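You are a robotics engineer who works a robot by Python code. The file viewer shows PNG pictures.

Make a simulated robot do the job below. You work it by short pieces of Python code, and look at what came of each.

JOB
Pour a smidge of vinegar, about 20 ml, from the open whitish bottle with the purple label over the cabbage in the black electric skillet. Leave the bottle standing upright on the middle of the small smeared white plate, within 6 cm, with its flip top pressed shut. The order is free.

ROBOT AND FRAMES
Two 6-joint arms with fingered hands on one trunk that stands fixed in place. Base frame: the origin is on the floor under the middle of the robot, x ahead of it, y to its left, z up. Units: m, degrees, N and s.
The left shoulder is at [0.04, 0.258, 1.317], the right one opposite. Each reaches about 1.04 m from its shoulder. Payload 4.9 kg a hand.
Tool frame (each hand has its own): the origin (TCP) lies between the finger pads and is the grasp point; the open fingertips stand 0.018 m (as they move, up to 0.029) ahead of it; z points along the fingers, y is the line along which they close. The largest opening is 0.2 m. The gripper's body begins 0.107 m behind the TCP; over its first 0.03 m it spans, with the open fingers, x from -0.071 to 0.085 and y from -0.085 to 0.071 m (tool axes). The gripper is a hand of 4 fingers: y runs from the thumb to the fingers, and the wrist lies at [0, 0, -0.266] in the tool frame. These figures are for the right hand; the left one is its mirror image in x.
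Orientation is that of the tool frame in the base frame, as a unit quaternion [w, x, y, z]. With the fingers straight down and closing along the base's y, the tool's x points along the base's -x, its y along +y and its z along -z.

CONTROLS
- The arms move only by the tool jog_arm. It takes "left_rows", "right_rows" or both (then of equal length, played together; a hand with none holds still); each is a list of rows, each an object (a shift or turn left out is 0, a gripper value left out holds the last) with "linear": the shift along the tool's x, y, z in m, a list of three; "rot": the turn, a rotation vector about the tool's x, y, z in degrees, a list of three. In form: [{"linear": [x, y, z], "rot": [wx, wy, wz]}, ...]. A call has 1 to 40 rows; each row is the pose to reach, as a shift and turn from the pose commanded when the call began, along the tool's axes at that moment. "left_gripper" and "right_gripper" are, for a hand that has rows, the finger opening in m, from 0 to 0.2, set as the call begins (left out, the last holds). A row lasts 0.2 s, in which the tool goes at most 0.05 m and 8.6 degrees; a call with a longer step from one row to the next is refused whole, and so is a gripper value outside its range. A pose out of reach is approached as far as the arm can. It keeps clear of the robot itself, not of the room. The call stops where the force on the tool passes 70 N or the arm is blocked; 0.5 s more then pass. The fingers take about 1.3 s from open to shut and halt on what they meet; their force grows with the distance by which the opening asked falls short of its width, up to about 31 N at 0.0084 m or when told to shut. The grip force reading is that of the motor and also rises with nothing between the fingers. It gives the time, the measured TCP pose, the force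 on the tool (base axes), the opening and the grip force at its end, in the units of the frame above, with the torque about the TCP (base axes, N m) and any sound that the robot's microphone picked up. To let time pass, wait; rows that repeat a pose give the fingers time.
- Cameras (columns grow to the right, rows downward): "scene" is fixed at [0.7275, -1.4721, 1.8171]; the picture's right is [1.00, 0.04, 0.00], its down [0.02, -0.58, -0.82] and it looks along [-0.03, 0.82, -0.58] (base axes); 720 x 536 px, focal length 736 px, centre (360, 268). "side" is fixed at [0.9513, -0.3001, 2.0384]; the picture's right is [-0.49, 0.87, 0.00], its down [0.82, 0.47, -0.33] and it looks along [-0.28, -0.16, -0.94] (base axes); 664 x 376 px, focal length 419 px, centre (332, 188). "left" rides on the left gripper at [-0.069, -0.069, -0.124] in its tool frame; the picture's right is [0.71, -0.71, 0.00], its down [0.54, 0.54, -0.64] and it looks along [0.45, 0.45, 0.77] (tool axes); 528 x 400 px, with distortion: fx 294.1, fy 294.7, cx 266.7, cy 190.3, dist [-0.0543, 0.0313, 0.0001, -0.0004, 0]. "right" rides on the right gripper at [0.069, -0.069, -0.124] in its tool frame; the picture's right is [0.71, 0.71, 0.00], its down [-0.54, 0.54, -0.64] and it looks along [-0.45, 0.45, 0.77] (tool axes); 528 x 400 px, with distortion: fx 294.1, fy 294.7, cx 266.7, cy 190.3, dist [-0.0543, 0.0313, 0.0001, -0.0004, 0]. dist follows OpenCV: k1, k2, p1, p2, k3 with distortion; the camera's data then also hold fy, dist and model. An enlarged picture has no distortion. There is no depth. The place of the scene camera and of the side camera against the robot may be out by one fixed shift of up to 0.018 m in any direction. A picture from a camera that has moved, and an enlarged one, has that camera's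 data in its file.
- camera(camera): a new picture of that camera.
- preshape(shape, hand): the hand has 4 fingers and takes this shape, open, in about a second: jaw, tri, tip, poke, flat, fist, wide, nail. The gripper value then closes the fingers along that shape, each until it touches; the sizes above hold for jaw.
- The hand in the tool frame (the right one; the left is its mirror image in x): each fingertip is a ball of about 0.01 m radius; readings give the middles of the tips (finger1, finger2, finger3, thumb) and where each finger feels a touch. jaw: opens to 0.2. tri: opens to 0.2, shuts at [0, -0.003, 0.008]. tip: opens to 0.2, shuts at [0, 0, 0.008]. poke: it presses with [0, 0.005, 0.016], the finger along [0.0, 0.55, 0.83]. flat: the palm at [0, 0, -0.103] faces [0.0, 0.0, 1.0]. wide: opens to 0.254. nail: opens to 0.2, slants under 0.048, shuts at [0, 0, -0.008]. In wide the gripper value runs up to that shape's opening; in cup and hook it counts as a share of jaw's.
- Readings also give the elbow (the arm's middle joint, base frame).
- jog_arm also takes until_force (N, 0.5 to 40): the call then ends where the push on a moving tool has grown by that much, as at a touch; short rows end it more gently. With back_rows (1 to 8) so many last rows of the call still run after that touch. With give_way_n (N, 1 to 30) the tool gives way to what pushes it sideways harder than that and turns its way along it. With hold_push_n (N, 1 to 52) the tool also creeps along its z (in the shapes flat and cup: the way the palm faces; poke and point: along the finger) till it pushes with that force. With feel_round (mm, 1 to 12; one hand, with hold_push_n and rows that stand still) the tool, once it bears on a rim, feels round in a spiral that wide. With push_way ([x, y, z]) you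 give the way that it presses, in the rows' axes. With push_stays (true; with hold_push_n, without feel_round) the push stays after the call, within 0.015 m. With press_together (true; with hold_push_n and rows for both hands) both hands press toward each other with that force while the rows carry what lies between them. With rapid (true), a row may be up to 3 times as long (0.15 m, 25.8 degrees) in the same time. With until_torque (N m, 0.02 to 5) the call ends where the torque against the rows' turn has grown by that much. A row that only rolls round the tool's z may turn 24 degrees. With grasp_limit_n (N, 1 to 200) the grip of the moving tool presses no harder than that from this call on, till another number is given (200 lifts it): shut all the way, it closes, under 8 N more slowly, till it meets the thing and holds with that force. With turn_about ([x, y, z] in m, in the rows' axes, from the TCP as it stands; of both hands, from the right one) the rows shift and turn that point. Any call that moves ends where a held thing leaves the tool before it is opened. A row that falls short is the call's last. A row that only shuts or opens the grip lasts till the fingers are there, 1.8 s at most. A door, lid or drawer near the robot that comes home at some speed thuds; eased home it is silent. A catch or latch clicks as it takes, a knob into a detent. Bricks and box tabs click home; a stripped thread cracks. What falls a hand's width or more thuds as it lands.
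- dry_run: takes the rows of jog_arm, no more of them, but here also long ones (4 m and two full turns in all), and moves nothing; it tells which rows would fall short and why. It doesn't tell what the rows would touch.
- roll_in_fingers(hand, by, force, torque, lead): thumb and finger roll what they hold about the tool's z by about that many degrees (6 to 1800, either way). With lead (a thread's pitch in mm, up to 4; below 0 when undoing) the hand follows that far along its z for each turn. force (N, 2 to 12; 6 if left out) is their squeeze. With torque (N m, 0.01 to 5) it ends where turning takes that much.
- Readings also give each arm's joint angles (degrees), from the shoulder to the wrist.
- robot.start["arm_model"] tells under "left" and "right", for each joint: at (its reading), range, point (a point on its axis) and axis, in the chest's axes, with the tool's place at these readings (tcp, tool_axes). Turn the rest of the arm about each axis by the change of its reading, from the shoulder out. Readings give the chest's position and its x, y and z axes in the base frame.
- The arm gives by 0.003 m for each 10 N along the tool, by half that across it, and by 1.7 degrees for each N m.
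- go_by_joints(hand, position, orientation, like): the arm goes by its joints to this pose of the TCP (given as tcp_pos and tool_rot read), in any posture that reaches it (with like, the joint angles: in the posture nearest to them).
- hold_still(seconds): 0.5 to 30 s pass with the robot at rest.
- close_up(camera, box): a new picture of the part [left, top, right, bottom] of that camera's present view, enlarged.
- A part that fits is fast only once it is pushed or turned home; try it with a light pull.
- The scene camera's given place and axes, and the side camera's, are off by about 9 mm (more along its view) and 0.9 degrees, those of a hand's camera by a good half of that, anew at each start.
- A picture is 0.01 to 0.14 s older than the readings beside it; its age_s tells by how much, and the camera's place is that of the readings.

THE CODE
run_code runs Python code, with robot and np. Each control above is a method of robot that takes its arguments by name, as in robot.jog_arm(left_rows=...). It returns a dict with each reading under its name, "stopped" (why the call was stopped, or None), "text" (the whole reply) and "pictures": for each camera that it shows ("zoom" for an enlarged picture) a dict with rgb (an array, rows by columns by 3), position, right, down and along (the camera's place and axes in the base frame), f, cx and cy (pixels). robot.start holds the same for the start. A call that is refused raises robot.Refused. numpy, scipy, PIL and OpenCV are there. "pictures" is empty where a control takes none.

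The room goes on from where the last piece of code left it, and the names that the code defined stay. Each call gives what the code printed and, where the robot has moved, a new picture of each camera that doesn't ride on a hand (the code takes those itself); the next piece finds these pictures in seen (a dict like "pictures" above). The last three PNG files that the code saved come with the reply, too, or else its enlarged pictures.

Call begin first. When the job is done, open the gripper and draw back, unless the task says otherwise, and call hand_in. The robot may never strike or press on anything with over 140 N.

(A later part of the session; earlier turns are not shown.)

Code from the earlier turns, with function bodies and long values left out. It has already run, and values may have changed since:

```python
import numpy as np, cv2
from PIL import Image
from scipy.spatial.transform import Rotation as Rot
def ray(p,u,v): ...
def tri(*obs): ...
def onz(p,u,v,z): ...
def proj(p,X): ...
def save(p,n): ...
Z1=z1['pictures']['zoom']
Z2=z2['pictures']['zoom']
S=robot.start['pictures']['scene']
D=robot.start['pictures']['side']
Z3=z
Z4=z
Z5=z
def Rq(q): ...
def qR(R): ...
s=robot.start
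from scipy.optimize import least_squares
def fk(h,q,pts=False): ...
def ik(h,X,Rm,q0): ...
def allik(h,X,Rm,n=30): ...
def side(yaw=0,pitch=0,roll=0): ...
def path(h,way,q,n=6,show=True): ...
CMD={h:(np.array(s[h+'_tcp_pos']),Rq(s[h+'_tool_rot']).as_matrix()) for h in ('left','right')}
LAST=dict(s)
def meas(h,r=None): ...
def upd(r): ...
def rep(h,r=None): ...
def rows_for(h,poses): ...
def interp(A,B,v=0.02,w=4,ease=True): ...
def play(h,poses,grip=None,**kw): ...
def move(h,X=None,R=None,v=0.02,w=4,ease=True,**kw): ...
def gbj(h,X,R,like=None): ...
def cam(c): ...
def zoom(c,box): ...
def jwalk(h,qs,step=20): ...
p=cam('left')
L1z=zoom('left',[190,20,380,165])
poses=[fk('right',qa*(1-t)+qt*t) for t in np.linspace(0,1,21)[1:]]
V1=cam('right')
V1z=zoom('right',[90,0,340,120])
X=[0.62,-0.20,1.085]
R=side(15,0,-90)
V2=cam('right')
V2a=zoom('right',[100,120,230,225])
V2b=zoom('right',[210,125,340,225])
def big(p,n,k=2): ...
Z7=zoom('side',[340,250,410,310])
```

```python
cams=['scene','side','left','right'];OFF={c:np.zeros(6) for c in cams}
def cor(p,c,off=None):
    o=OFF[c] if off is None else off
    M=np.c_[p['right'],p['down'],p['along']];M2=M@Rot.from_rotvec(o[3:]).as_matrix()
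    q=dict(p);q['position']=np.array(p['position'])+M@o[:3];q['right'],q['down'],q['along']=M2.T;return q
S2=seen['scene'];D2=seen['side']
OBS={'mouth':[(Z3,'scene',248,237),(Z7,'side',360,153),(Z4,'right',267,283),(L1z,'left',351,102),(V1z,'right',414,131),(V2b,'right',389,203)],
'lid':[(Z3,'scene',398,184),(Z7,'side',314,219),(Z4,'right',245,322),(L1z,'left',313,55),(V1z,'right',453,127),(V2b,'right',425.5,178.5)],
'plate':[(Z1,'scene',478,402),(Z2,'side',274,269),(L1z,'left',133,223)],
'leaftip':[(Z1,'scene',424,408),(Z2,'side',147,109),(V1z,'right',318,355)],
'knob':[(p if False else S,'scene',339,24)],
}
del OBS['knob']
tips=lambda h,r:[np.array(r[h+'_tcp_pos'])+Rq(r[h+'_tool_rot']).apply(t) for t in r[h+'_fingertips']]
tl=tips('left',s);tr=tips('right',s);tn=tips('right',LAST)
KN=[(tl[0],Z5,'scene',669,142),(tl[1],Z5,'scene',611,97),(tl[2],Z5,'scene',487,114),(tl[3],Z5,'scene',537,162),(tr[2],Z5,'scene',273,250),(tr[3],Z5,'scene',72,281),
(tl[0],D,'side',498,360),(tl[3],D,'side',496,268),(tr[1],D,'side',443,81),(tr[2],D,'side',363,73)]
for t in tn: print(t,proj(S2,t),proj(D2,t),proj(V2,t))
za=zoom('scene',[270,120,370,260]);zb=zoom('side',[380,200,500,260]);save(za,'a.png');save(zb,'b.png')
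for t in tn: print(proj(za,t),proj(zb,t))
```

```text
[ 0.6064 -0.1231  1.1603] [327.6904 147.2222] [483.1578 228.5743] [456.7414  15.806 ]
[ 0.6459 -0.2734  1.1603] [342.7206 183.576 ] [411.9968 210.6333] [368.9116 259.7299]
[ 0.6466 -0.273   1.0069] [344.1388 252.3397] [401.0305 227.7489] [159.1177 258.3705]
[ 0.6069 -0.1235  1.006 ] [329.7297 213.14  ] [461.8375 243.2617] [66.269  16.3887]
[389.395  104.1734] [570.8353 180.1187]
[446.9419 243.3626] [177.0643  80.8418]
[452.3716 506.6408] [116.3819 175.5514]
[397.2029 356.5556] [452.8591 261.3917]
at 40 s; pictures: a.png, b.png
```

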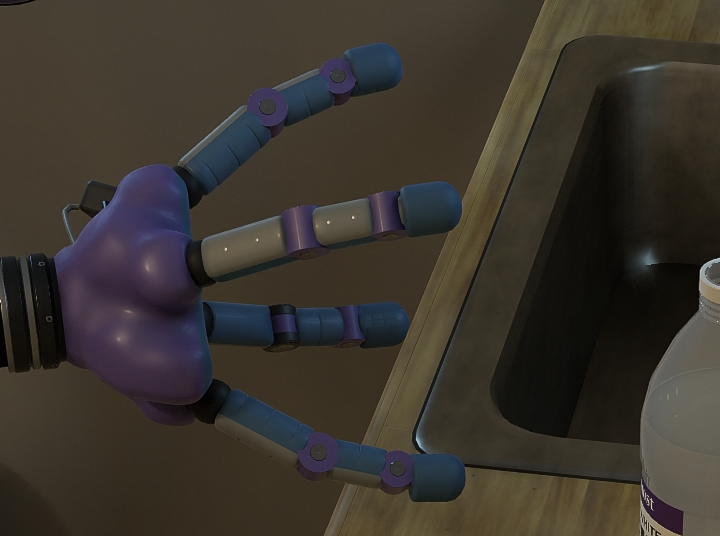

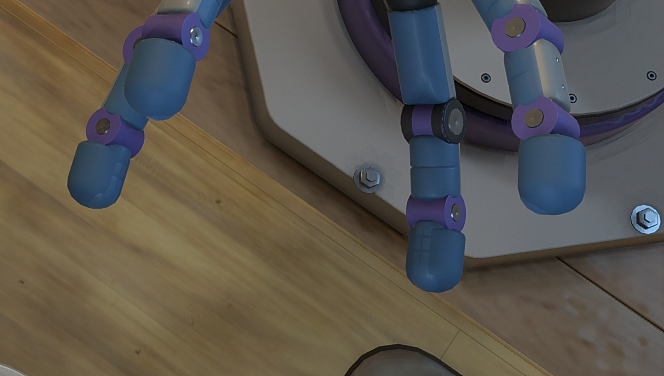

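```python
KN+=[(tn[0],za,'scene',383,66),(tn[1],za,'scene',442,207),(tn[2],za,'scene',446,477),(tn[3],za,'scene',391,325),
(tn[0],zb,'side',551,189),(tn[1],zb,'side',158,94),(tn[2],zb,'side',97,187),(tn[3],zb,'side',436,271),
(tn[1],V2,'right',376,258),(tn[2],V2,'right',168,258)]
names=list(OBS)
def rayres(p,c,o,u,v,X):
    a,d=ray(cor(p,c,o),u,v);e=X-a;return e-d*(e@d)
def fit():
    names=list(OBS)
    x0=np.r_[np.zeros(24),np.concatenate([tri(*[(p,u,v) for p,c,u,v in OBS[n]])[0] for n in names])]
    def f(x):
        O={c:x[6*i:6*i+6] for i,c in enumerate(cams)};r=[]
        for c in cams:
            k=1 if c in('scene','side') else .55
            r+=list(O[c][:3]/(0.009*k))+list(O[c][3:]/(0.011*k))
        for j,n in enumerate(names):
            for p,c,u,v in OBS[n]: r+=list(rayres(p,c,O[c],u,v,x[24+3*j:27+3*j])/(0.001 if n!='leaftip' and n!='plate' else .003))
        for X,p,c,u,v in KN: r+=list(rayres(p,c,O[c],u,v,X)/(0.002))
        return np.array(r)
    so=least_squares(f,x0);x=so.x
    for i,c in enumerate(cams): OFF[c]=x[6*i:6*i+6];print(c,OFF[c][:3],np.degrees(OFF[c][3:]))
    P={n:x[24+3*j:27+3*j] for j,n in enumerate(names)}
    for n in names: print(n,P[n],[round(1000*np.linalg.norm(rayres(p,c,OFF[c],u,v,P[n])),1) for p,c,u,v in OBS[n]])
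    print([round(1000*np.linalg.norm(rayres(p,c,OFF[c],u,v,X)),1) for X,p,c,u,v in KN])
    return P
PT=fit()
ax=PT['mouth'][:2]
def prof(p,c,u,v,ax=ax):
    o,d=ray(cor(p,c),u,v);t=((ax-o[:2])@d[:2])/(d[:2]@d[:2]);X=o+t*d
    return round(float(np.linalg.norm(X[:2]-ax)),4),round(float(X[2]),4)
for u,v,v2 in [(778,293,519),(720,294,519),(635,298,512),(580,270,544),(500,217,593),(430,181,631),(355,148,663),(300,133,679),(230,119,694),(190,112,701),(45,112,699),(20,123,690)]:
    print(u,prof(V2b,'right',u/2,v/2),prof(V2b,'right',u/2,v2/2))
for u,v,v2 in [(905,149,703),(880,159,696),(600,159,699),(370,159,699),(320,151,706),(270,151,705)]:
    print(u,prof(V2a,'right',u/2,v/2),prof(V2a,'right',u/2,v2/2))
o,d=ray(cor(V2a,'right'),113/2,430/2);t=(np.linalg.norm(ax-o[:2])-0.038)/np.linalg.norm(d[:2]);print('base',o+t*d)
o,d=ray(cor(V2b,'right'),202/2,400/2);t=(np.linalg.norm(ax-o[:2])-0.041)/np.linalg.norm(d[:2]);print('level near',o+t*d)
o,d=ray(cor(V2b,'right'),257/2,400/2);t=(np.linalg.norm(ax-o[:2])-0.041)/np.linalg.norm(d[:2]);print('level near2',o+t*d,V2b['position'])
```

```text
scene [-0.0044  0.0003 -0.0043] [-0.6575  0.3052  0.1334]
side [ 0.0011 -0.0037 -0.0082] [0.2099 0.2913 0.2762]
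left [-0.0077 -0.0012 -0.0001] [ 0.0512 -0.3689 -0.1459]
right [-0.0054  0.0004 -0.004 ] [-0.0437 -0.0489  0.1812]
mouth [ 0.7892 -0.2679  1.1259] [np.float64(0.4), np.float64(0.5), np.float64(0.1), np.float64(0.2), np.float64(0.7), np.float64(1.0)]
lid [ 0.8196 -0.2721  1.1415] [np.float64(0.4), np.float64(0.3), np.float64(0.5), np.float64(0.0), np.float64(0.9), np.float64(1.1)]
plate [ 0.956  -0.3009  0.9287] [np.float64(0.3), np.float64(0.9), np.float64(1.1)]
leaftip [ 0.8963 -0.4586  1.0434] [np.float64(0.3), np.float64(0.9), np.float64(0.8)]
[np.float64(0.8), np.float64(0.2), np.float64(0.8), np.float64(1.8), np.float64(2.3), np.float64(0.3), np.float64(2.2), np.float64(5.2), np.float64(4.0), np.float64(1.4), np.float64(3.2), np.float64(2.2), np.float64(1.5), np.float64(0.9), np.float64(1.4), np.float64(0.7), np.float64(1.7), np.float64(1.0), np.float64(1.1), np.float64(1.1)]
778 (0.0172, 1.1265) (0.0159, 1.1266)
720 (0.0171, 1.118) (0.0159, 1.1181)
635 (0.0165, 1.1055) (0.0148, 1.1056)
580 (0.0206, 1.0975) (0.0195, 1.0975)
500 (0.0283, 1.0858) (0.0267, 1.0857)
430 (0.0335, 1.0756) (0.0323, 1.0755)
355 (0.0382, 1.0648) (0.0369, 1.0645)
300 (0.0404, 1.0569) (0.0392, 1.0565)
230 (0.0424, 1.0469) (0.0414, 1.0464)
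190 (0.0434, 1.0412) (0.0424, 1.0405)
45 (0.0434, 1.0203) (0.0421, 1.0194)
20 (0.0419, 1.0166) (0.0408, 1.0157)
905 (0.0434, 1.0197) (0.0422, 1.0188)
880 (0.0419, 1.0158) (0.0412, 1.0149)
600 (0.0419, 0.973) (0.0416, 0.9716)
370 (0.042, 0.9379) (0.0415, 0.9361)
320 (0.0432, 0.9304) (0.0426, 0.9284)
270 (0.0432, 0.9228) (0.0424, 0.9207)
base [ 0.7542 -0.253   0.9152]
level near [ 0.7519 -0.2508  1.0465]
level near2 [ 0.7519 -0.2508  1.0536] [ 0.4748 -0.1371  1.0854]
at 40 s; pictures: none, as the robot has not moved
```

```python
Zs=zoom('side',[180,135,380,290]);big(Zs,'a.png',2)
Zc=zoom('scene',[280,260,520,470]);big(Zc,'b.png',1)
for T in (1,5,5,20):
    r=upd(robot.hold_still(seconds=T));print(T,r['right_wrist_force'],r['right_wrist_torque'])
print(r['text'])
```

```text
1 [-0.4, 0.2, -0.3] [0.0, -0.02, 0.0]
5 [-0.2, 0.8, 0.1] [0.01, 0.0, 0.01]
5 [-0.4, -0.7, 0.2] [-0.01, -0.01, 0.03]
20 [1.5, -1.0, -0.1] [-0.02, 0.0, 0.03]
t: 71.1
left_tcp_pos: [0.7048, 0.0782, 1.2677]
left_tool_rot: [0.316, 0.086, 0.802, -0.5]
left_wrist_force: [-0.8, 0.4, -0.2]
left_mean force: [0.01, 0.03, -0.06]
left_wrist_torque: [-0.06, -0.01, -0.07]
left_gripper_width: 0.1803
left_gripper_force: 0.0
left_shape: jaw
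left_fingertips: [[-0.099, -0.0008, 0.008], [-0.0003, 0.099, 0.0089], [0.0991, 0.0002, 0.008], [0.0008, -0.1002, 0.0082]]
left_joint angles: [42.0, 7.9, 0.0, 97.9, 100.0, -105.0, 139.8]
left_elbow: [0.313, 0.3116, 1.065]
right_tcp_pos: [0.6191, -0.2001, 1.0833]
right_tool_rot: [0.184, 0.612, 0.354, 0.683]
right_wrist_force: [1.5, -1.0, -0.1]
right_mean force: [0.03, -0.01, -0.05]
right_wrist_torque: [-0.02, 0.0, 0.03]
right_gripper_width: 0.2
right_gripper_force: 0.1
right_shape: jaw
right_fingertips: [[0.1095, -0.0005, 0.0075], [-0.0004, 0.1094, 0.0075], [-0.1087, 0.0008, 0.0081], [0.0001, -0.1092, 0.0077]]
right_joint angles: [-12.9, 3.9, 0.0, 127.9, 39.6, -32.0, 28.6]
right_elbow: [-0.0139, -0.2801, 0.9485]
chest position: [0.0002, -0.0002, 1.3168]
chest axes: [[1.0, 0.0, 0.0], [0.0, 1.0, 0.0], [0.0, 0.0, 1.0]]
at 71 s; pictures: scene, side, a.png, b.png
```

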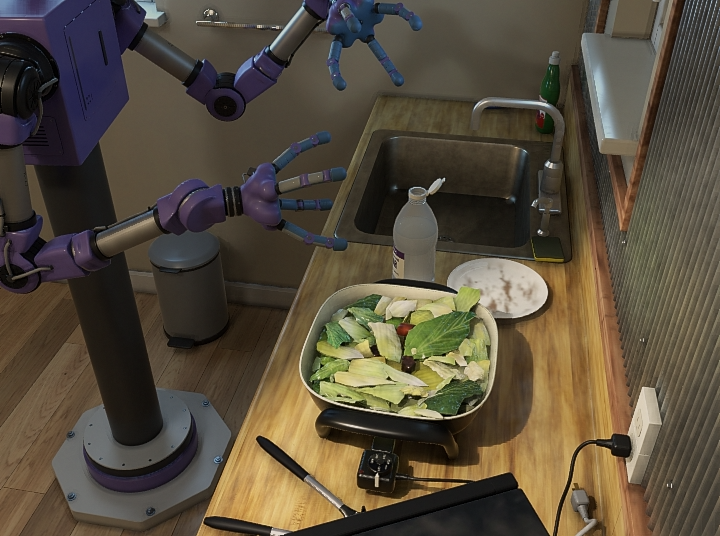

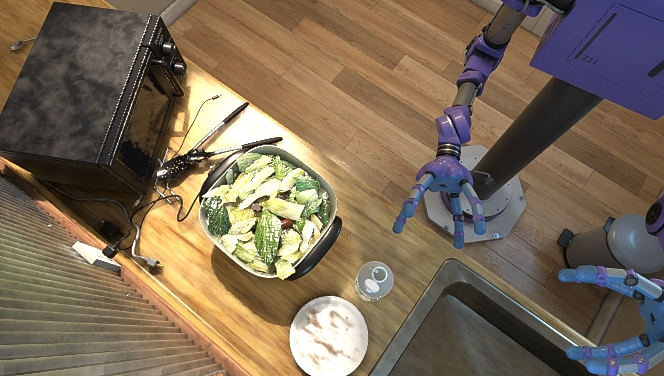

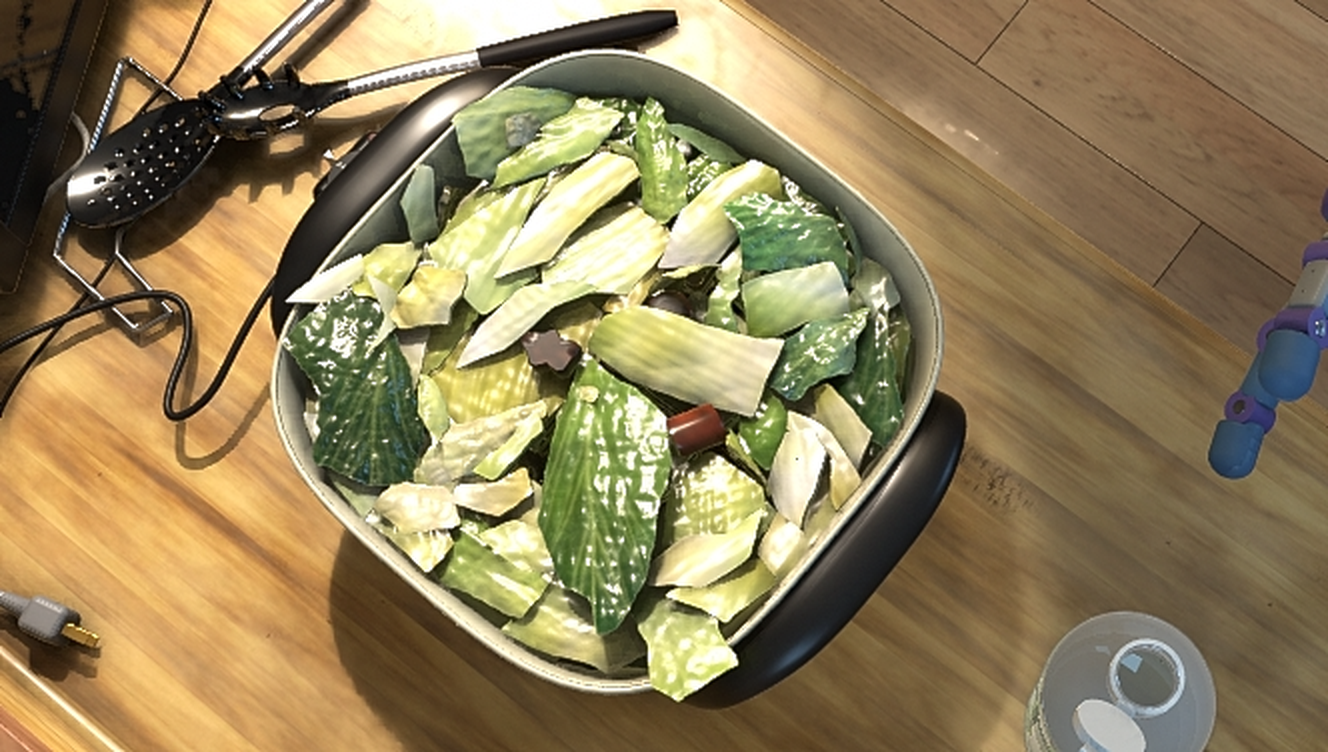

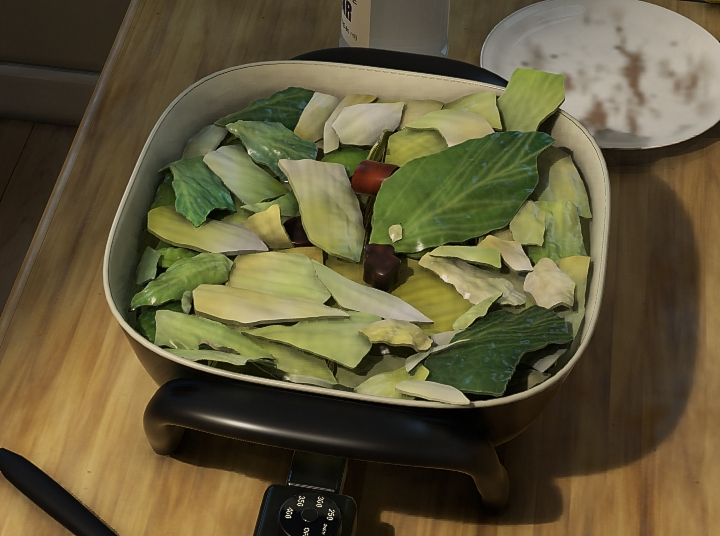

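```python
import time
cs=cor(Zs,'side');cc=cor(Zc,'scene')
print('spot on leaf',tri((cs,588/2,394/2),(cc,396,233)))
print('leaf tip',tri((cs,603/2,634/2),(cc,552,138)))
print('white tip',tri((cs,458/2,366/2),(cc,434,322)))
print('stalk corner',tri((cs,783/2,340/2),(cc,278,160)))
print('white tip2',tri((cs,288/2,301/2),(cc,470,404)))
for z in (1.0,1.02):
    print(z,'side rim',[onz(cs,u/2,v/2,z).round(3)[:2] for u,v in [(780,135),(870,490),(430,585),(385,205)]])
    print(z,'scene rim',[onz(cc,u,v,z).round(3)[:2] for u,v in [(122,210),(400,68),(608,230),(300,390)]])
print('handle',[onz(cs,u/2,v/2,0.99).round(3) for u,v in [(965,430),(890,570),(760,690)]])
Dc=cor(D,'side')
print('sink',[onz(Dc,u,v,0.912).round(3) for u,v in [(440,268),(400,328),(369,374)]])
cz2=cor(Z2,'side')
print('plate',[onz(cz2,u,v,0.93).round(3) for u,v in [(165,270),(382,270),(274,155)]])
t0=time.time()
for i in range(6):
    r=upd(robot.hold_still(seconds=30));print(r['right_mean force'],r['left_mean force'])
print(time.time()-t0)
```

```text
spot on leaf (array([ 0.7815, -0.5874,  1.0123]), [0.0014, 0.0014])
leaf tip (array([ 0.8853, -0.5098,  1.0296]), [0.0014, 0.0014])
white tip (array([ 0.8021, -0.6581,  1.0053]), [0.0004, 0.0004])
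stalk corner (array([ 0.7046, -0.5138,  1.0082]), [0.0014, 0.0014])
white tip2 (array([ 0.8184, -0.7469,  1.0302]), [0.0017, 0.0017])
1.0 side rim [array([ 0.602, -0.578]), array([ 0.753, -0.434]), array([ 0.907, -0.607]), array([ 0.744, -0.746])]
1.0 scene rim [array([ 0.603, -0.558]), array([ 0.788, -0.398]), array([ 0.918, -0.566]), array([ 0.722, -0.711])]
1.02 side rim [array([ 0.609, -0.572]), array([ 0.756, -0.432]), array([ 0.908, -0.602]), array([ 0.748, -0.738])]
1.02 scene rim [array([ 0.606, -0.58 ]), array([ 0.786, -0.424]), array([ 0.913, -0.588]), array([ 0.722, -0.73 ])]
handle [array([ 0.697, -0.407,  0.99 ]), array([ 0.783, -0.405,  0.99 ]), array([ 0.869, -0.433,  0.99 ])]
sink [array([ 0.658, -0.126,  0.912]), array([ 0.848, -0.152,  0.912]), array([ 0.983, -0.172,  0.912])]
plate [array([ 1.006, -0.386,  0.93 ]), array([ 0.909, -0.214,  0.93 ]), array([ 0.869, -0.35 ,  0.93 ])]
[0.0, -0.03, 0.05] [-0.03, 0.01, -0.03]
[0.0, 0.01, 0.02] [-0.03, -0.01, -0.03]
[0.0, 0.03, 0.02] [-0.03, 0.01, -0.05]
[0.0, -0.02, 0.02] [-0.01, -0.03, -0.01]
[0.0, -0.04, -0.02] [-0.01, -0.04, -0.04]
[-0.01, -0.03, -0.03] [0.03, -0.02, -0.03]
207.85248279571533
at 251 s; pictures: scene, side
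```

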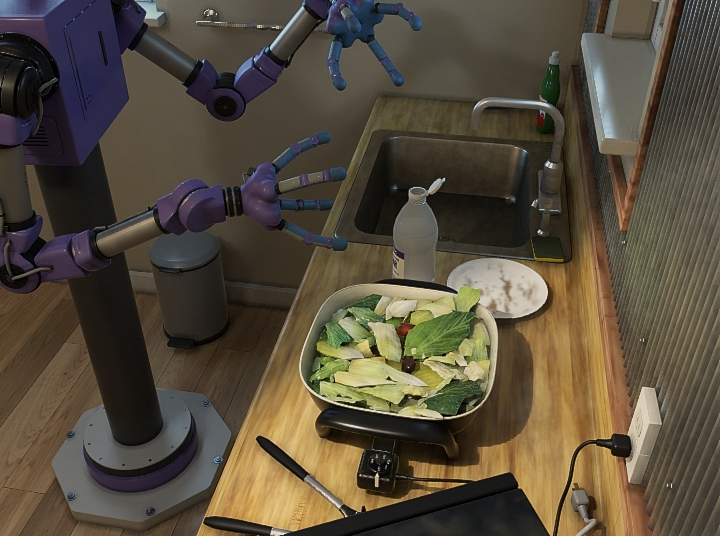

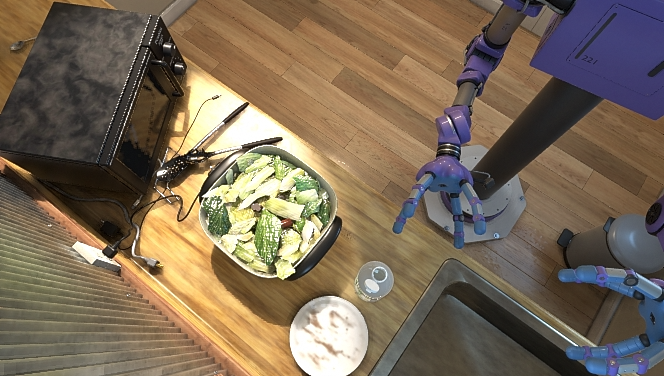

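```python
ZB=0.910
pz=np.array([0.911,0.915,0.921,0.929,0.937,1.0155,1.020,1.041,1.0467,1.0567,1.0647,1.0756,1.0857,1.0975,1.1055,1.1263])
pr=np.array([0.034,0.040,0.0428,0.0428,0.0417,0.0416,0.0428,0.0429,0.0419,0.0398,0.0376,0.0329,0.0275,0.020,0.0152,0.0150])
def vol(theta,head=0.0,wall=0.0009,level=None):
    z=np.linspace(pz[0],pz[-1],2000);r=np.interp(z,pz,pr)-wall;dz=z[1]-z[0]
    if level is not None: return (np.pi*r*r*dz)[z<level].sum()*1e6
    th=np.radians(theta);hl=pz[-1]*np.cos(th)-r[-1]*np.sin(th)+head
    x=np.clip((hl-z*np.cos(th))/np.sin(th)/r,-1,1)
    return ((r*r*(np.pi/2+np.arcsin(x)+x*np.sqrt(1-x*x)))*dz).sum()*1e6
print('V0',vol(0,level=1.046),'full',vol(0,level=2),'per mm',vol(0,level=1.046)-vol(0,level=1.042))
for th in range(56,78,2): print(th,round(vol(th),1),round(vol(th,.002),1),round(vol(th,.004),1))
Rg=side(0,0,-90)
r=move('right',[0.66,-0.268,1.04],Rg,grip=0.165);rep('right');print(r['right_fingertips'])
G1=cam('right');save(G1,'a.png');big(zoom('scene',[230,150,470,330]),'b.png',1)
```

```text
V0 711.5339222368732 full 908.8593975315652 per mm 21.53207866639434
56 879.8 886.6 892.6
58 872.2 880.2 887.3
60 863.0 872.0 880.3
62 851.8 862.1 871.5
64 838.7 850.1 860.8
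66 823.2 836.0 848.0
68 804.8 819.1 832.7
70 782.4 798.6 814.0
72 754.8 773.3 791.0
74 719.9 741.4 761.8
76 674.4 699.5 723.7
t 252.9 stop None pos [0.6596, -0.2666, 1.0411] F [0.0, -0.5, 0.2] T [0.05, 0.02, -0.01] w 0.1625 gf 0.0 q [-10.2, 2.8, 0.0, 118.7, 4.3, -21.2, 53.9]
[[0.092, 0.0005, 0.0073], [-0.0005, 0.0916, 0.008], [-0.0925, 0.0001, 0.0074], [-0.0001, -0.0919, 0.0087]]
at 253 s; pictures: scene, side, a.png, b.png
```

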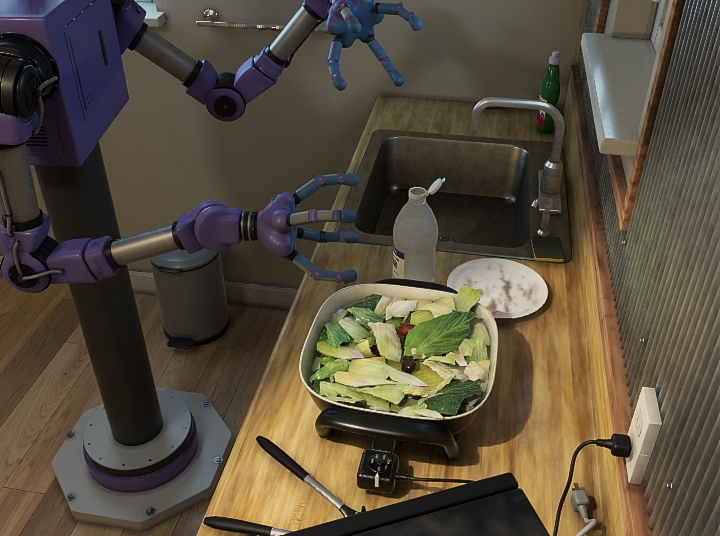

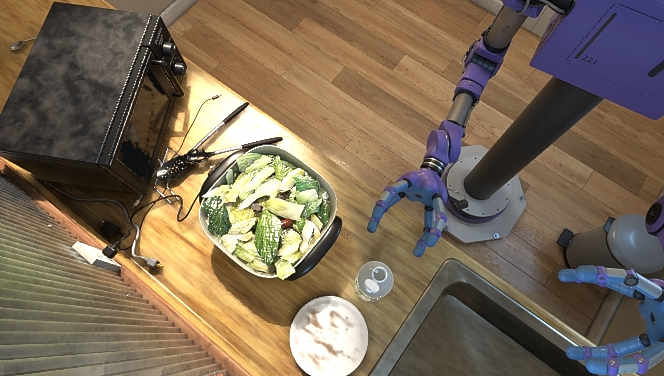

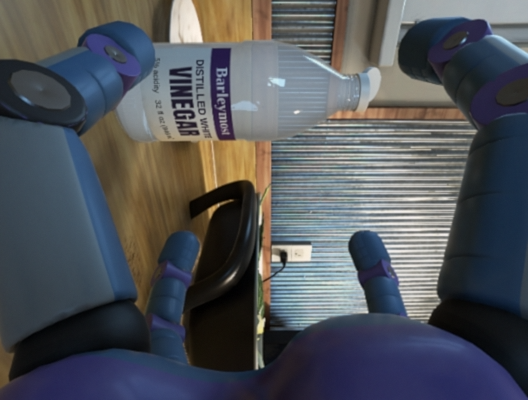

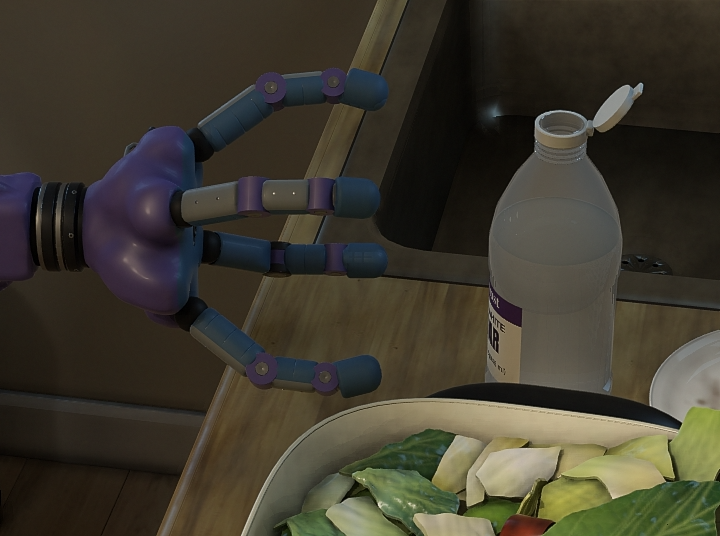

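```python
print(prof(G1,'right',262,40),prof(G1,'right',262,140))
r=move('right',[0.68,-0.268,1.002],Rg,grip=0.162,until_force=5);rep('right')
G2=cam('right');G2z=zoom('right',[150,10,400,160]);big(G2z,'a.png',2)
r=move('right',[0.74,-0.268,1.002],Rg,until_force=4);rep('right')
G3=cam('right');save(G3,'b.png');big(zoom('side',[330,190,470,310]),'c.png',1)
```

```text
(0.0415, 1.0321) (0.0432, 1.0316)
t 255.1 stop None pos [0.6801, -0.2668, 1.0006] F [0.4, -0.8, -0.1] T [-0.01, -0.02, 0.0] w 0.164 gf 0.0 q [-8.2, 2.1, 0.0, 111.4, 2.9, -15.0, 51.5]
t 258.0 stop None pos [0.74, -0.2672, 1.0014] F [-0.3, 0.1, 0.8] T [0.0, -0.02, 0.01] w 0.164 gf 0.1 q [1.0, 1.8, 0.0, 101.9, 4.3, -14.7, 49.7]
at 258 s; pictures: scene, side, a.png, b.png, c.png
```

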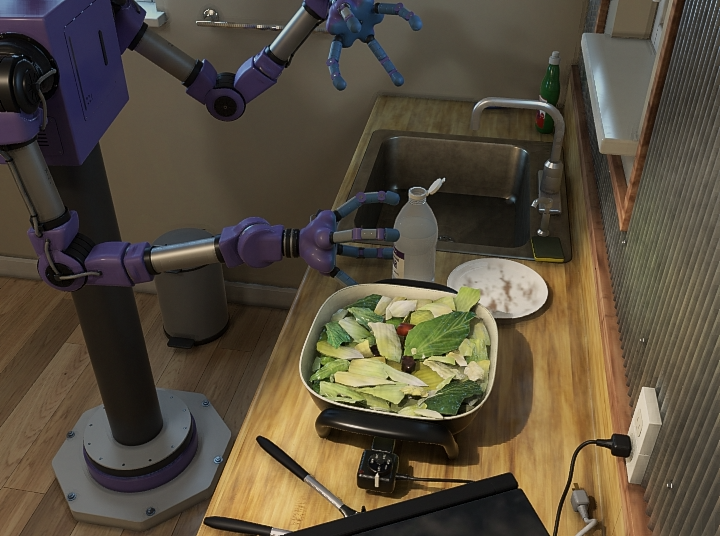

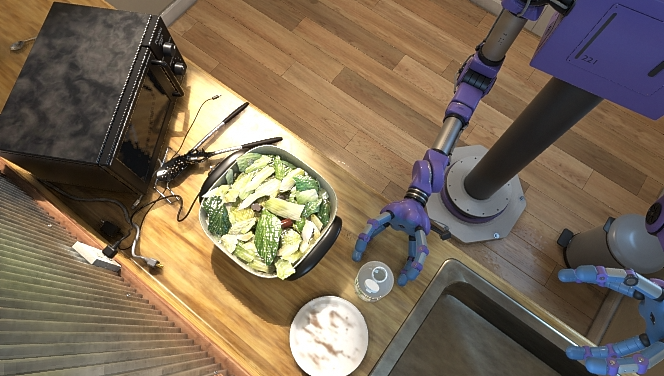

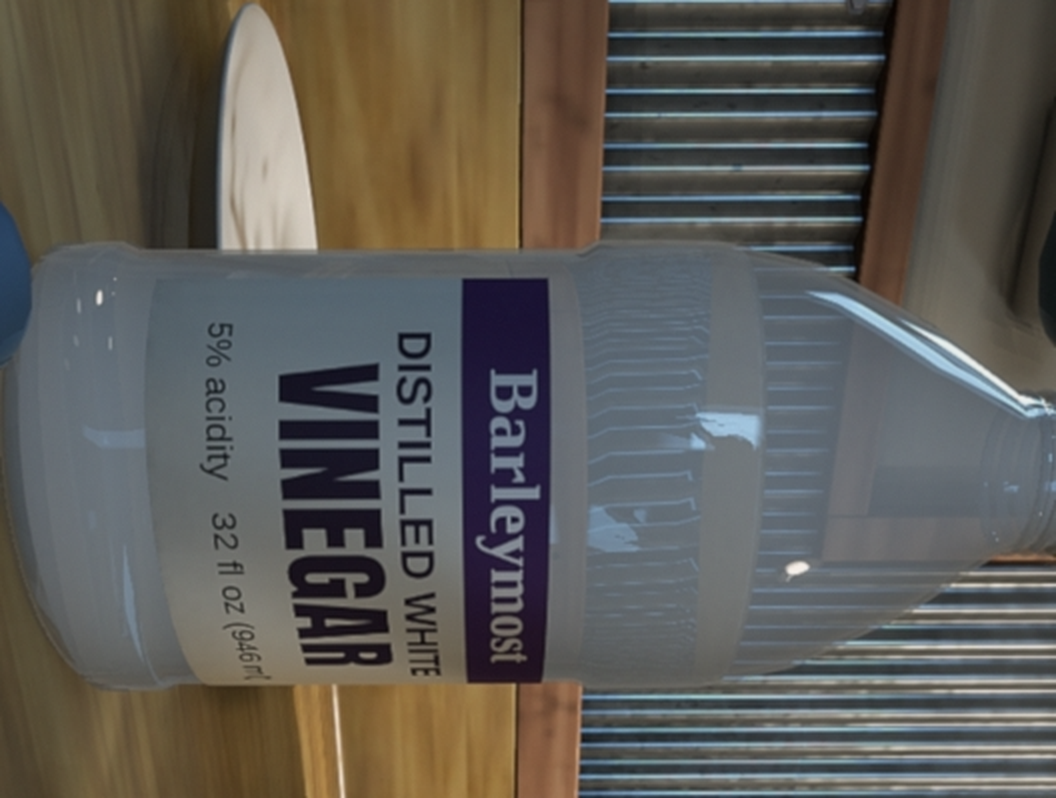

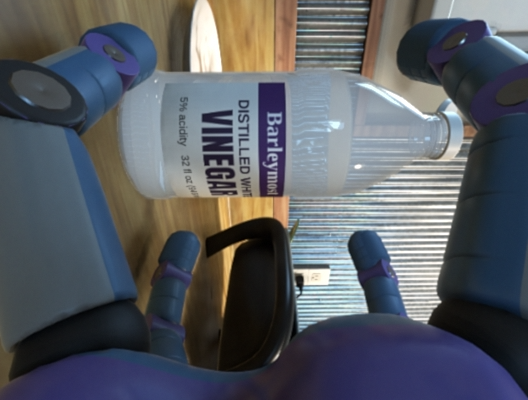

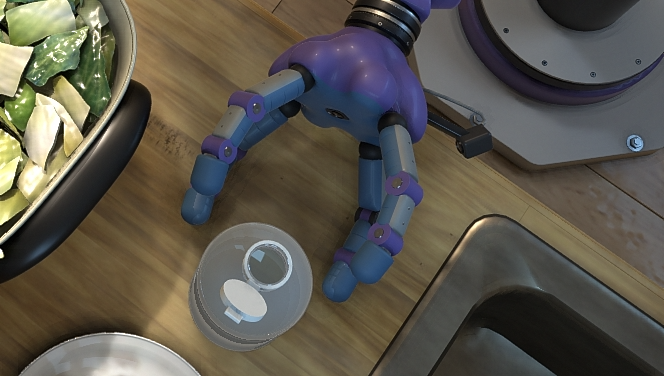

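```python
r=move('right',[0.786,-0.2685,1.001],Rg,until_force=3);rep('right')
G4=cam('right');save(G4,'a.png')
print(prof(G4,'right',260,100))
big(zoom('side',[330,210,470,330]),'c.png',1)
```

```text
t 260.4 stop None pos [0.7869, -0.2684, 0.9995] F [0.4, 0.8, -1.0] T [0.03, 0.02, 0.03] w 0.164 gf 0.1 q [7.9, 1.6, 0.0, 93.5, 4.9, -13.1, 48.1]
(0.041, 0.9918)
at 260 s; pictures: scene, side, a.png, c.png
```

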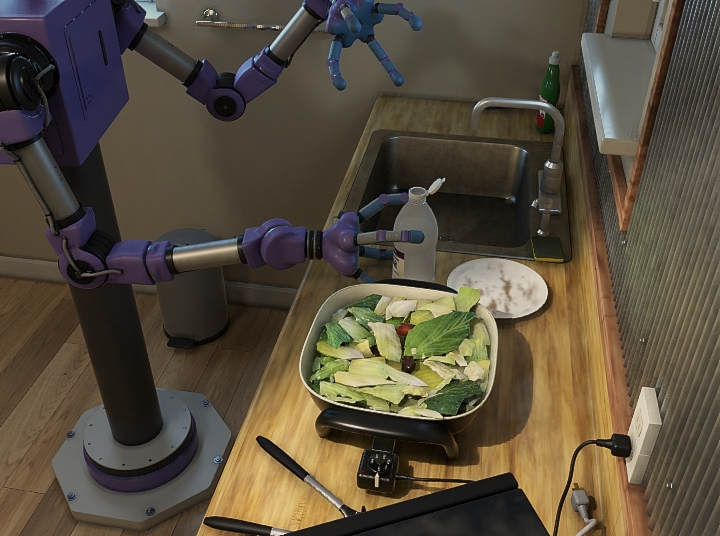

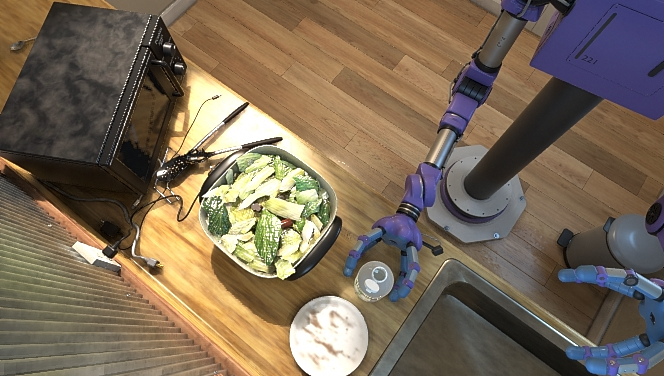

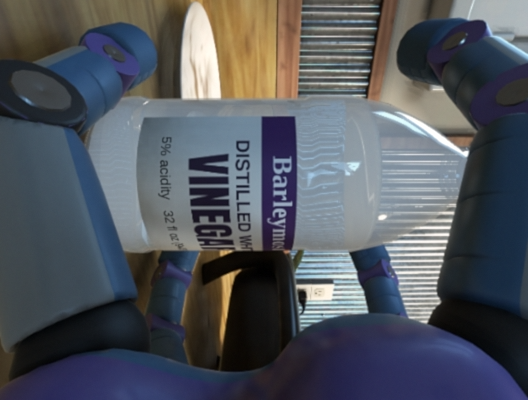

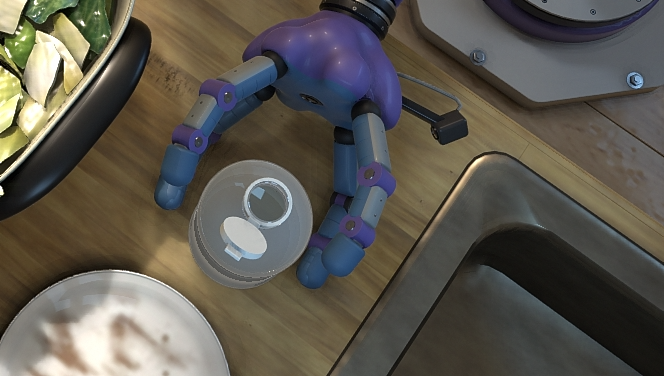

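```python
r=play('right',[CMD['right']]*4,grip=0.14);rep('right');print(r['right_fingertips'])
r=play('right',[CMD['right']]*10,grip=0.0,grasp_limit_n=6);print(r['text'])
G5=cam('right');save(G5,'a.png');big(zoom('side',[330,210,470,330]),'c.png',1)
```

```text
t 261.9 stop None pos [0.7868, -0.2684, 0.9996] F [-0.7, 0.2, -0.1] T [0.02, -0.02, -0.01] w 0.1386 gf 0.1 q [7.9, 1.6, 0.0, 93.6, 4.8, -13.1, 48.2]
[[0.0801, 0.0, 0.0077], [-0.0003, 0.0797, 0.0075], [-0.0799, -0.0001, 0.0087], [-0.0004, -0.0805, 0.0078]]
t: 264.7
left_tcp_pos: [0.7048, 0.0783, 1.2677]
left_tool_rot: [0.316, 0.086, 0.802, -0.5]
left_wrist_force: [0.4, 0.0, 0.6]
left_mean force: [0.01, -0.01, -0.04]
left_wrist_torque: [0.0, 0.01, -0.03]
left_gripper_width: 0.1803
left_gripper_force: 0.1
left_shape: jaw
left_fingertips: [[-0.099, -0.0008, 0.008], [-0.0003, 0.099, 0.0089], [0.0991, 0.0002, 0.008], [0.0008, -0.1002, 0.0082]]
left_joint angles: [42.0, 7.9, 0.0, 97.9, 100.0, -105.0, 139.8]
left_elbow: [0.313, 0.3116, 1.065]
right_tcp_pos: [0.787, -0.2682, 1.0]
right_tool_rot: [0.271, 0.652, 0.272, 0.654]
right_wrist_force: [1.5, 0.3, 2.1]
right_mean force: [0.41, 0.48, 0.97]
right_wrist_torque: [-0.02, 0.01, 0.06]
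right_gripper_width: 0.1182
right_gripper_force: 6.3
right_shape: jaw
right_fingertips: [[0.0686, -0.0003, 0.0074], [0.0004, 0.0673, 0.0084], [-0.0667, 0.0014, 0.0074], [0.0001, -0.0705, 0.0079]]
right_touch: [[0.0634, 0.0047, 0.0093], [0.0041, 0.0625, 0.0069], [-0.0618, -0.0041, 0.0069], [-0.0052, -0.0645, 0.0093]]
right_joint angles: [8.0, 1.7, 0.0, 93.6, 5.3, -13.2, 47.8]
right_elbow: [0.1219, -0.2694, 0.9503]
right joints allow a turn about the tool's z of: [120.0, -220.0]
chest position: [0.0002, -0.0001, 1.3168]
chest axes: [[1.0, 0.0, 0.0], [0.0, 1.0, 0.0], [0.0, 0.0, 1.0]]
at 265 s; pictures: scene, side, a.png, c.png
```

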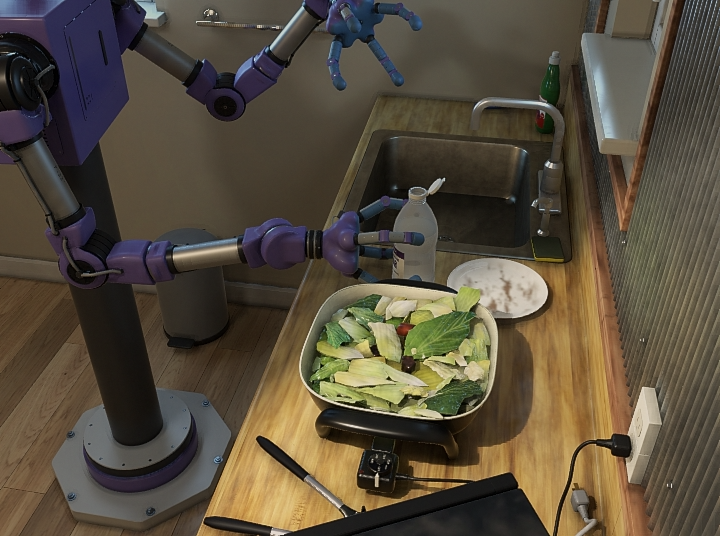

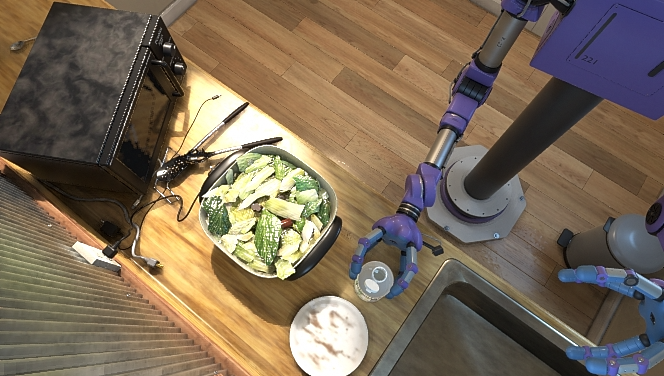

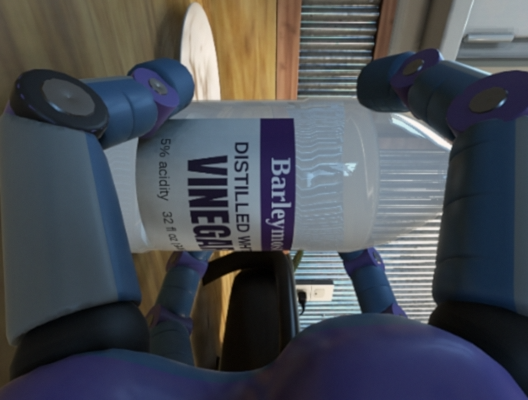

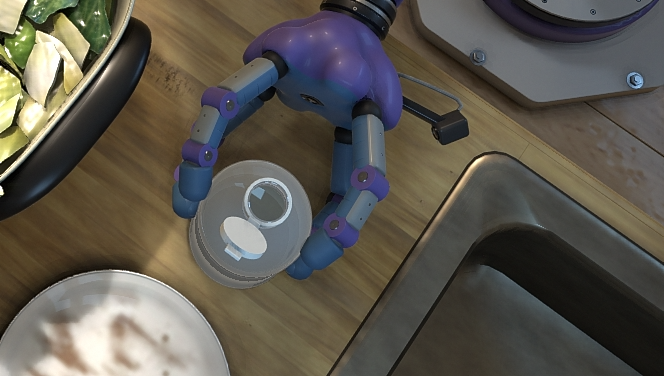

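```python
def repf(h='right'):
    rep(h);print('  tips',LAST[h+'_fingertips'],'touch',LAST.get(h+'_touch'),'mean',LAST.get(h+'_mean force'))
r=play('right',[CMD['right']]*6,grip=0.0,grasp_limit_n=20);repf()
G6=cam('right');G6z=zoom('right',[240,90,440,240]);big(G6z,'b.png',1)
r=move('right',CMD['right'][0]+[0,0,0.017],v=0.005);r=upd(robot.hold_still(seconds=2));repf()
G7=cam('right');save(G7,'a.png');G7z=zoom('right',[240,90,440,240]);big(G7z,'c.png',1)
```

```text
t 266.0 stop None pos [0.7876, -0.2681, 1.0014] F [1.7, 0.5, 3.0] T [0.02, 0.0, 0.03] w 0.1124 gf 20.7 q [8.0, 1.6, 0.0, 93.6, 5.1, -13.2, 48.0]
  tips [[0.0661, -0.0017, 0.0079], [-0.0008, 0.0647, 0.0083], [-0.0638, 0.002, 0.0078], [0.001, -0.0664, 0.0083]] touch [[0.06, 0.003, 0.0077], [0.0023, 0.0588, 0.0067], [-0.059, -0.0028, 0.0069], [-0.0049, -0.062, 0.0076]] mean [1.12, 0.71, 2.42]
t 269.6 stop None pos [0.7869, -0.268, 1.0171] F [-0.3, 0.4, -7.5] T [0.0, 0.05, 0.01] w 0.1119 gf 20.2 q [8.4, 1.7, 0.0, 95.6, 5.4, -16.1, 49.2]
  tips [[0.064, -0.0018, 0.0073], [-0.0017, 0.0632, 0.0076], [-0.0642, -0.0003, 0.0084], [0.001, -0.0664, 0.0083]] touch [[0.0591, 0.0021, 0.008], [0.0015, 0.0582, 0.007], [-0.0585, -0.0051, 0.0077], [-0.0053, -0.0619, 0.0082]] mean [0.13, -0.14, -7.39]
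at 270 s; pictures: scene, side, b.png, a.png, c.png
```

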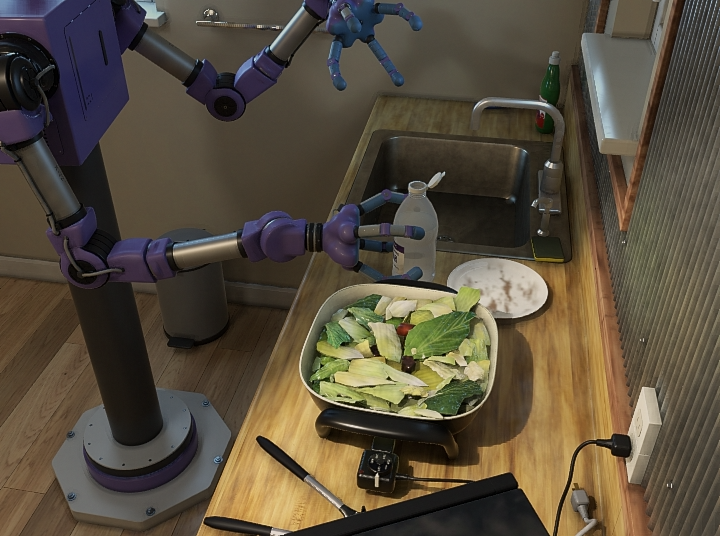

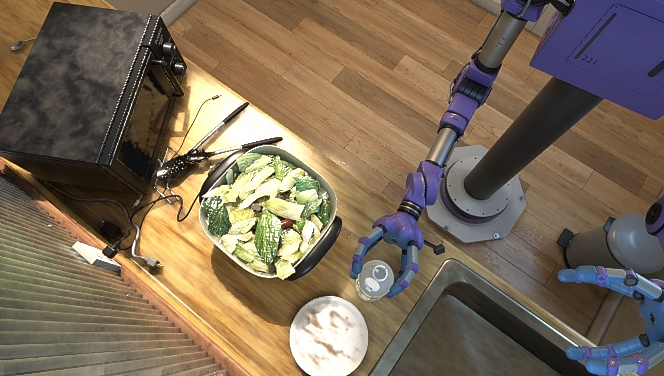

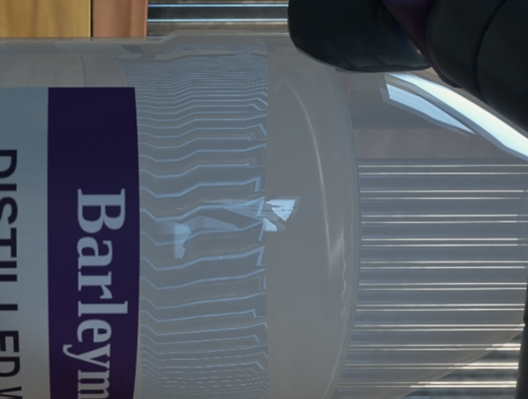

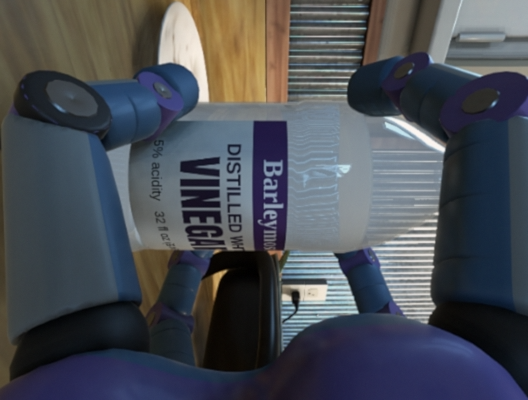

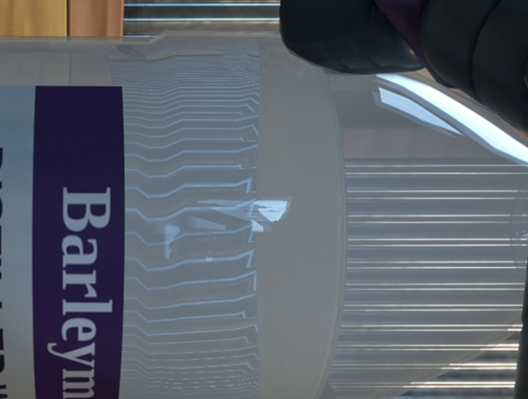

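```python
XREF=np.array([0.775,-0.30,1.16])
r=move('right',[0.786,-0.2685,1.10],v=0.015);r=move('right',XREF,v=0.015)
r=upd(robot.hold_still(seconds=3));repf()
B0a=zoom('right',[240,90,440,240])
Wt0=[]
for i in range(4):
    r=upd(robot.hold_still(seconds=30));Wt0.append(r['right_mean force'][2])
print(Wt0,np.mean(Wt0));repf()
B0=zoom('right',[240,90,440,240]);big(B0a,'a.png',1);big(B0,'b.png',1)
u,v=proj(cor(S,'scene'),XREF+[0,0,0.05]);BOXS=[u-65,v-70,u+65,v+50]
B0s=zoom('scene',BOXS);big(B0s,'c.png',1)
```

```text
t 276.5 stop None pos [0.774, -0.3016, 1.159] F [0.3, -0.1, -8.0] T [-0.03, 0.04, 0.0] w 0.1115 gf 20.5 q [13.8, 9.2, 0.0, 109.9, 14.1, -38.9, 60.3]
  tips [[0.0642, -0.0001, 0.0084], [-0.0018, 0.0628, 0.008], [-0.0642, -0.0003, 0.0084], [0.001, -0.0664, 0.0083]] touch [[0.059, 0.0017, 0.0086], [0.0019, 0.0583, 0.0068], [-0.0585, -0.005, 0.0065], [-0.0047, -0.0626, 0.0085]] mean [-0.05, 0.07, -7.47]
[-7.56, -7.53, -7.54, -7.5] -7.5325
t 396.5 stop None pos [0.774, -0.3016, 1.1591] F [-0.6, 0.6, -7.2] T [-0.02, 0.02, -0.02] w 0.1119 gf 19.7 q [13.8, 9.2, 0.0, 109.9, 14.1, -38.9, 60.3]
  tips [[0.0642, -0.0001, 0.0084], [-0.0019, 0.0624, 0.0068], [-0.0638, -0.0003, 0.008], [0.001, -0.0664, 0.0083]] touch [[0.0592, 0.0027, 0.0082], [0.002, 0.0565, 0.0077], [-0.0588, -0.0055, 0.007], [-0.0048, -0.0632, 0.0077]] mean [0.02, 0.0, -7.5]
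at 397 s; pictures: scene, side, a.png, b.png, c.png
```

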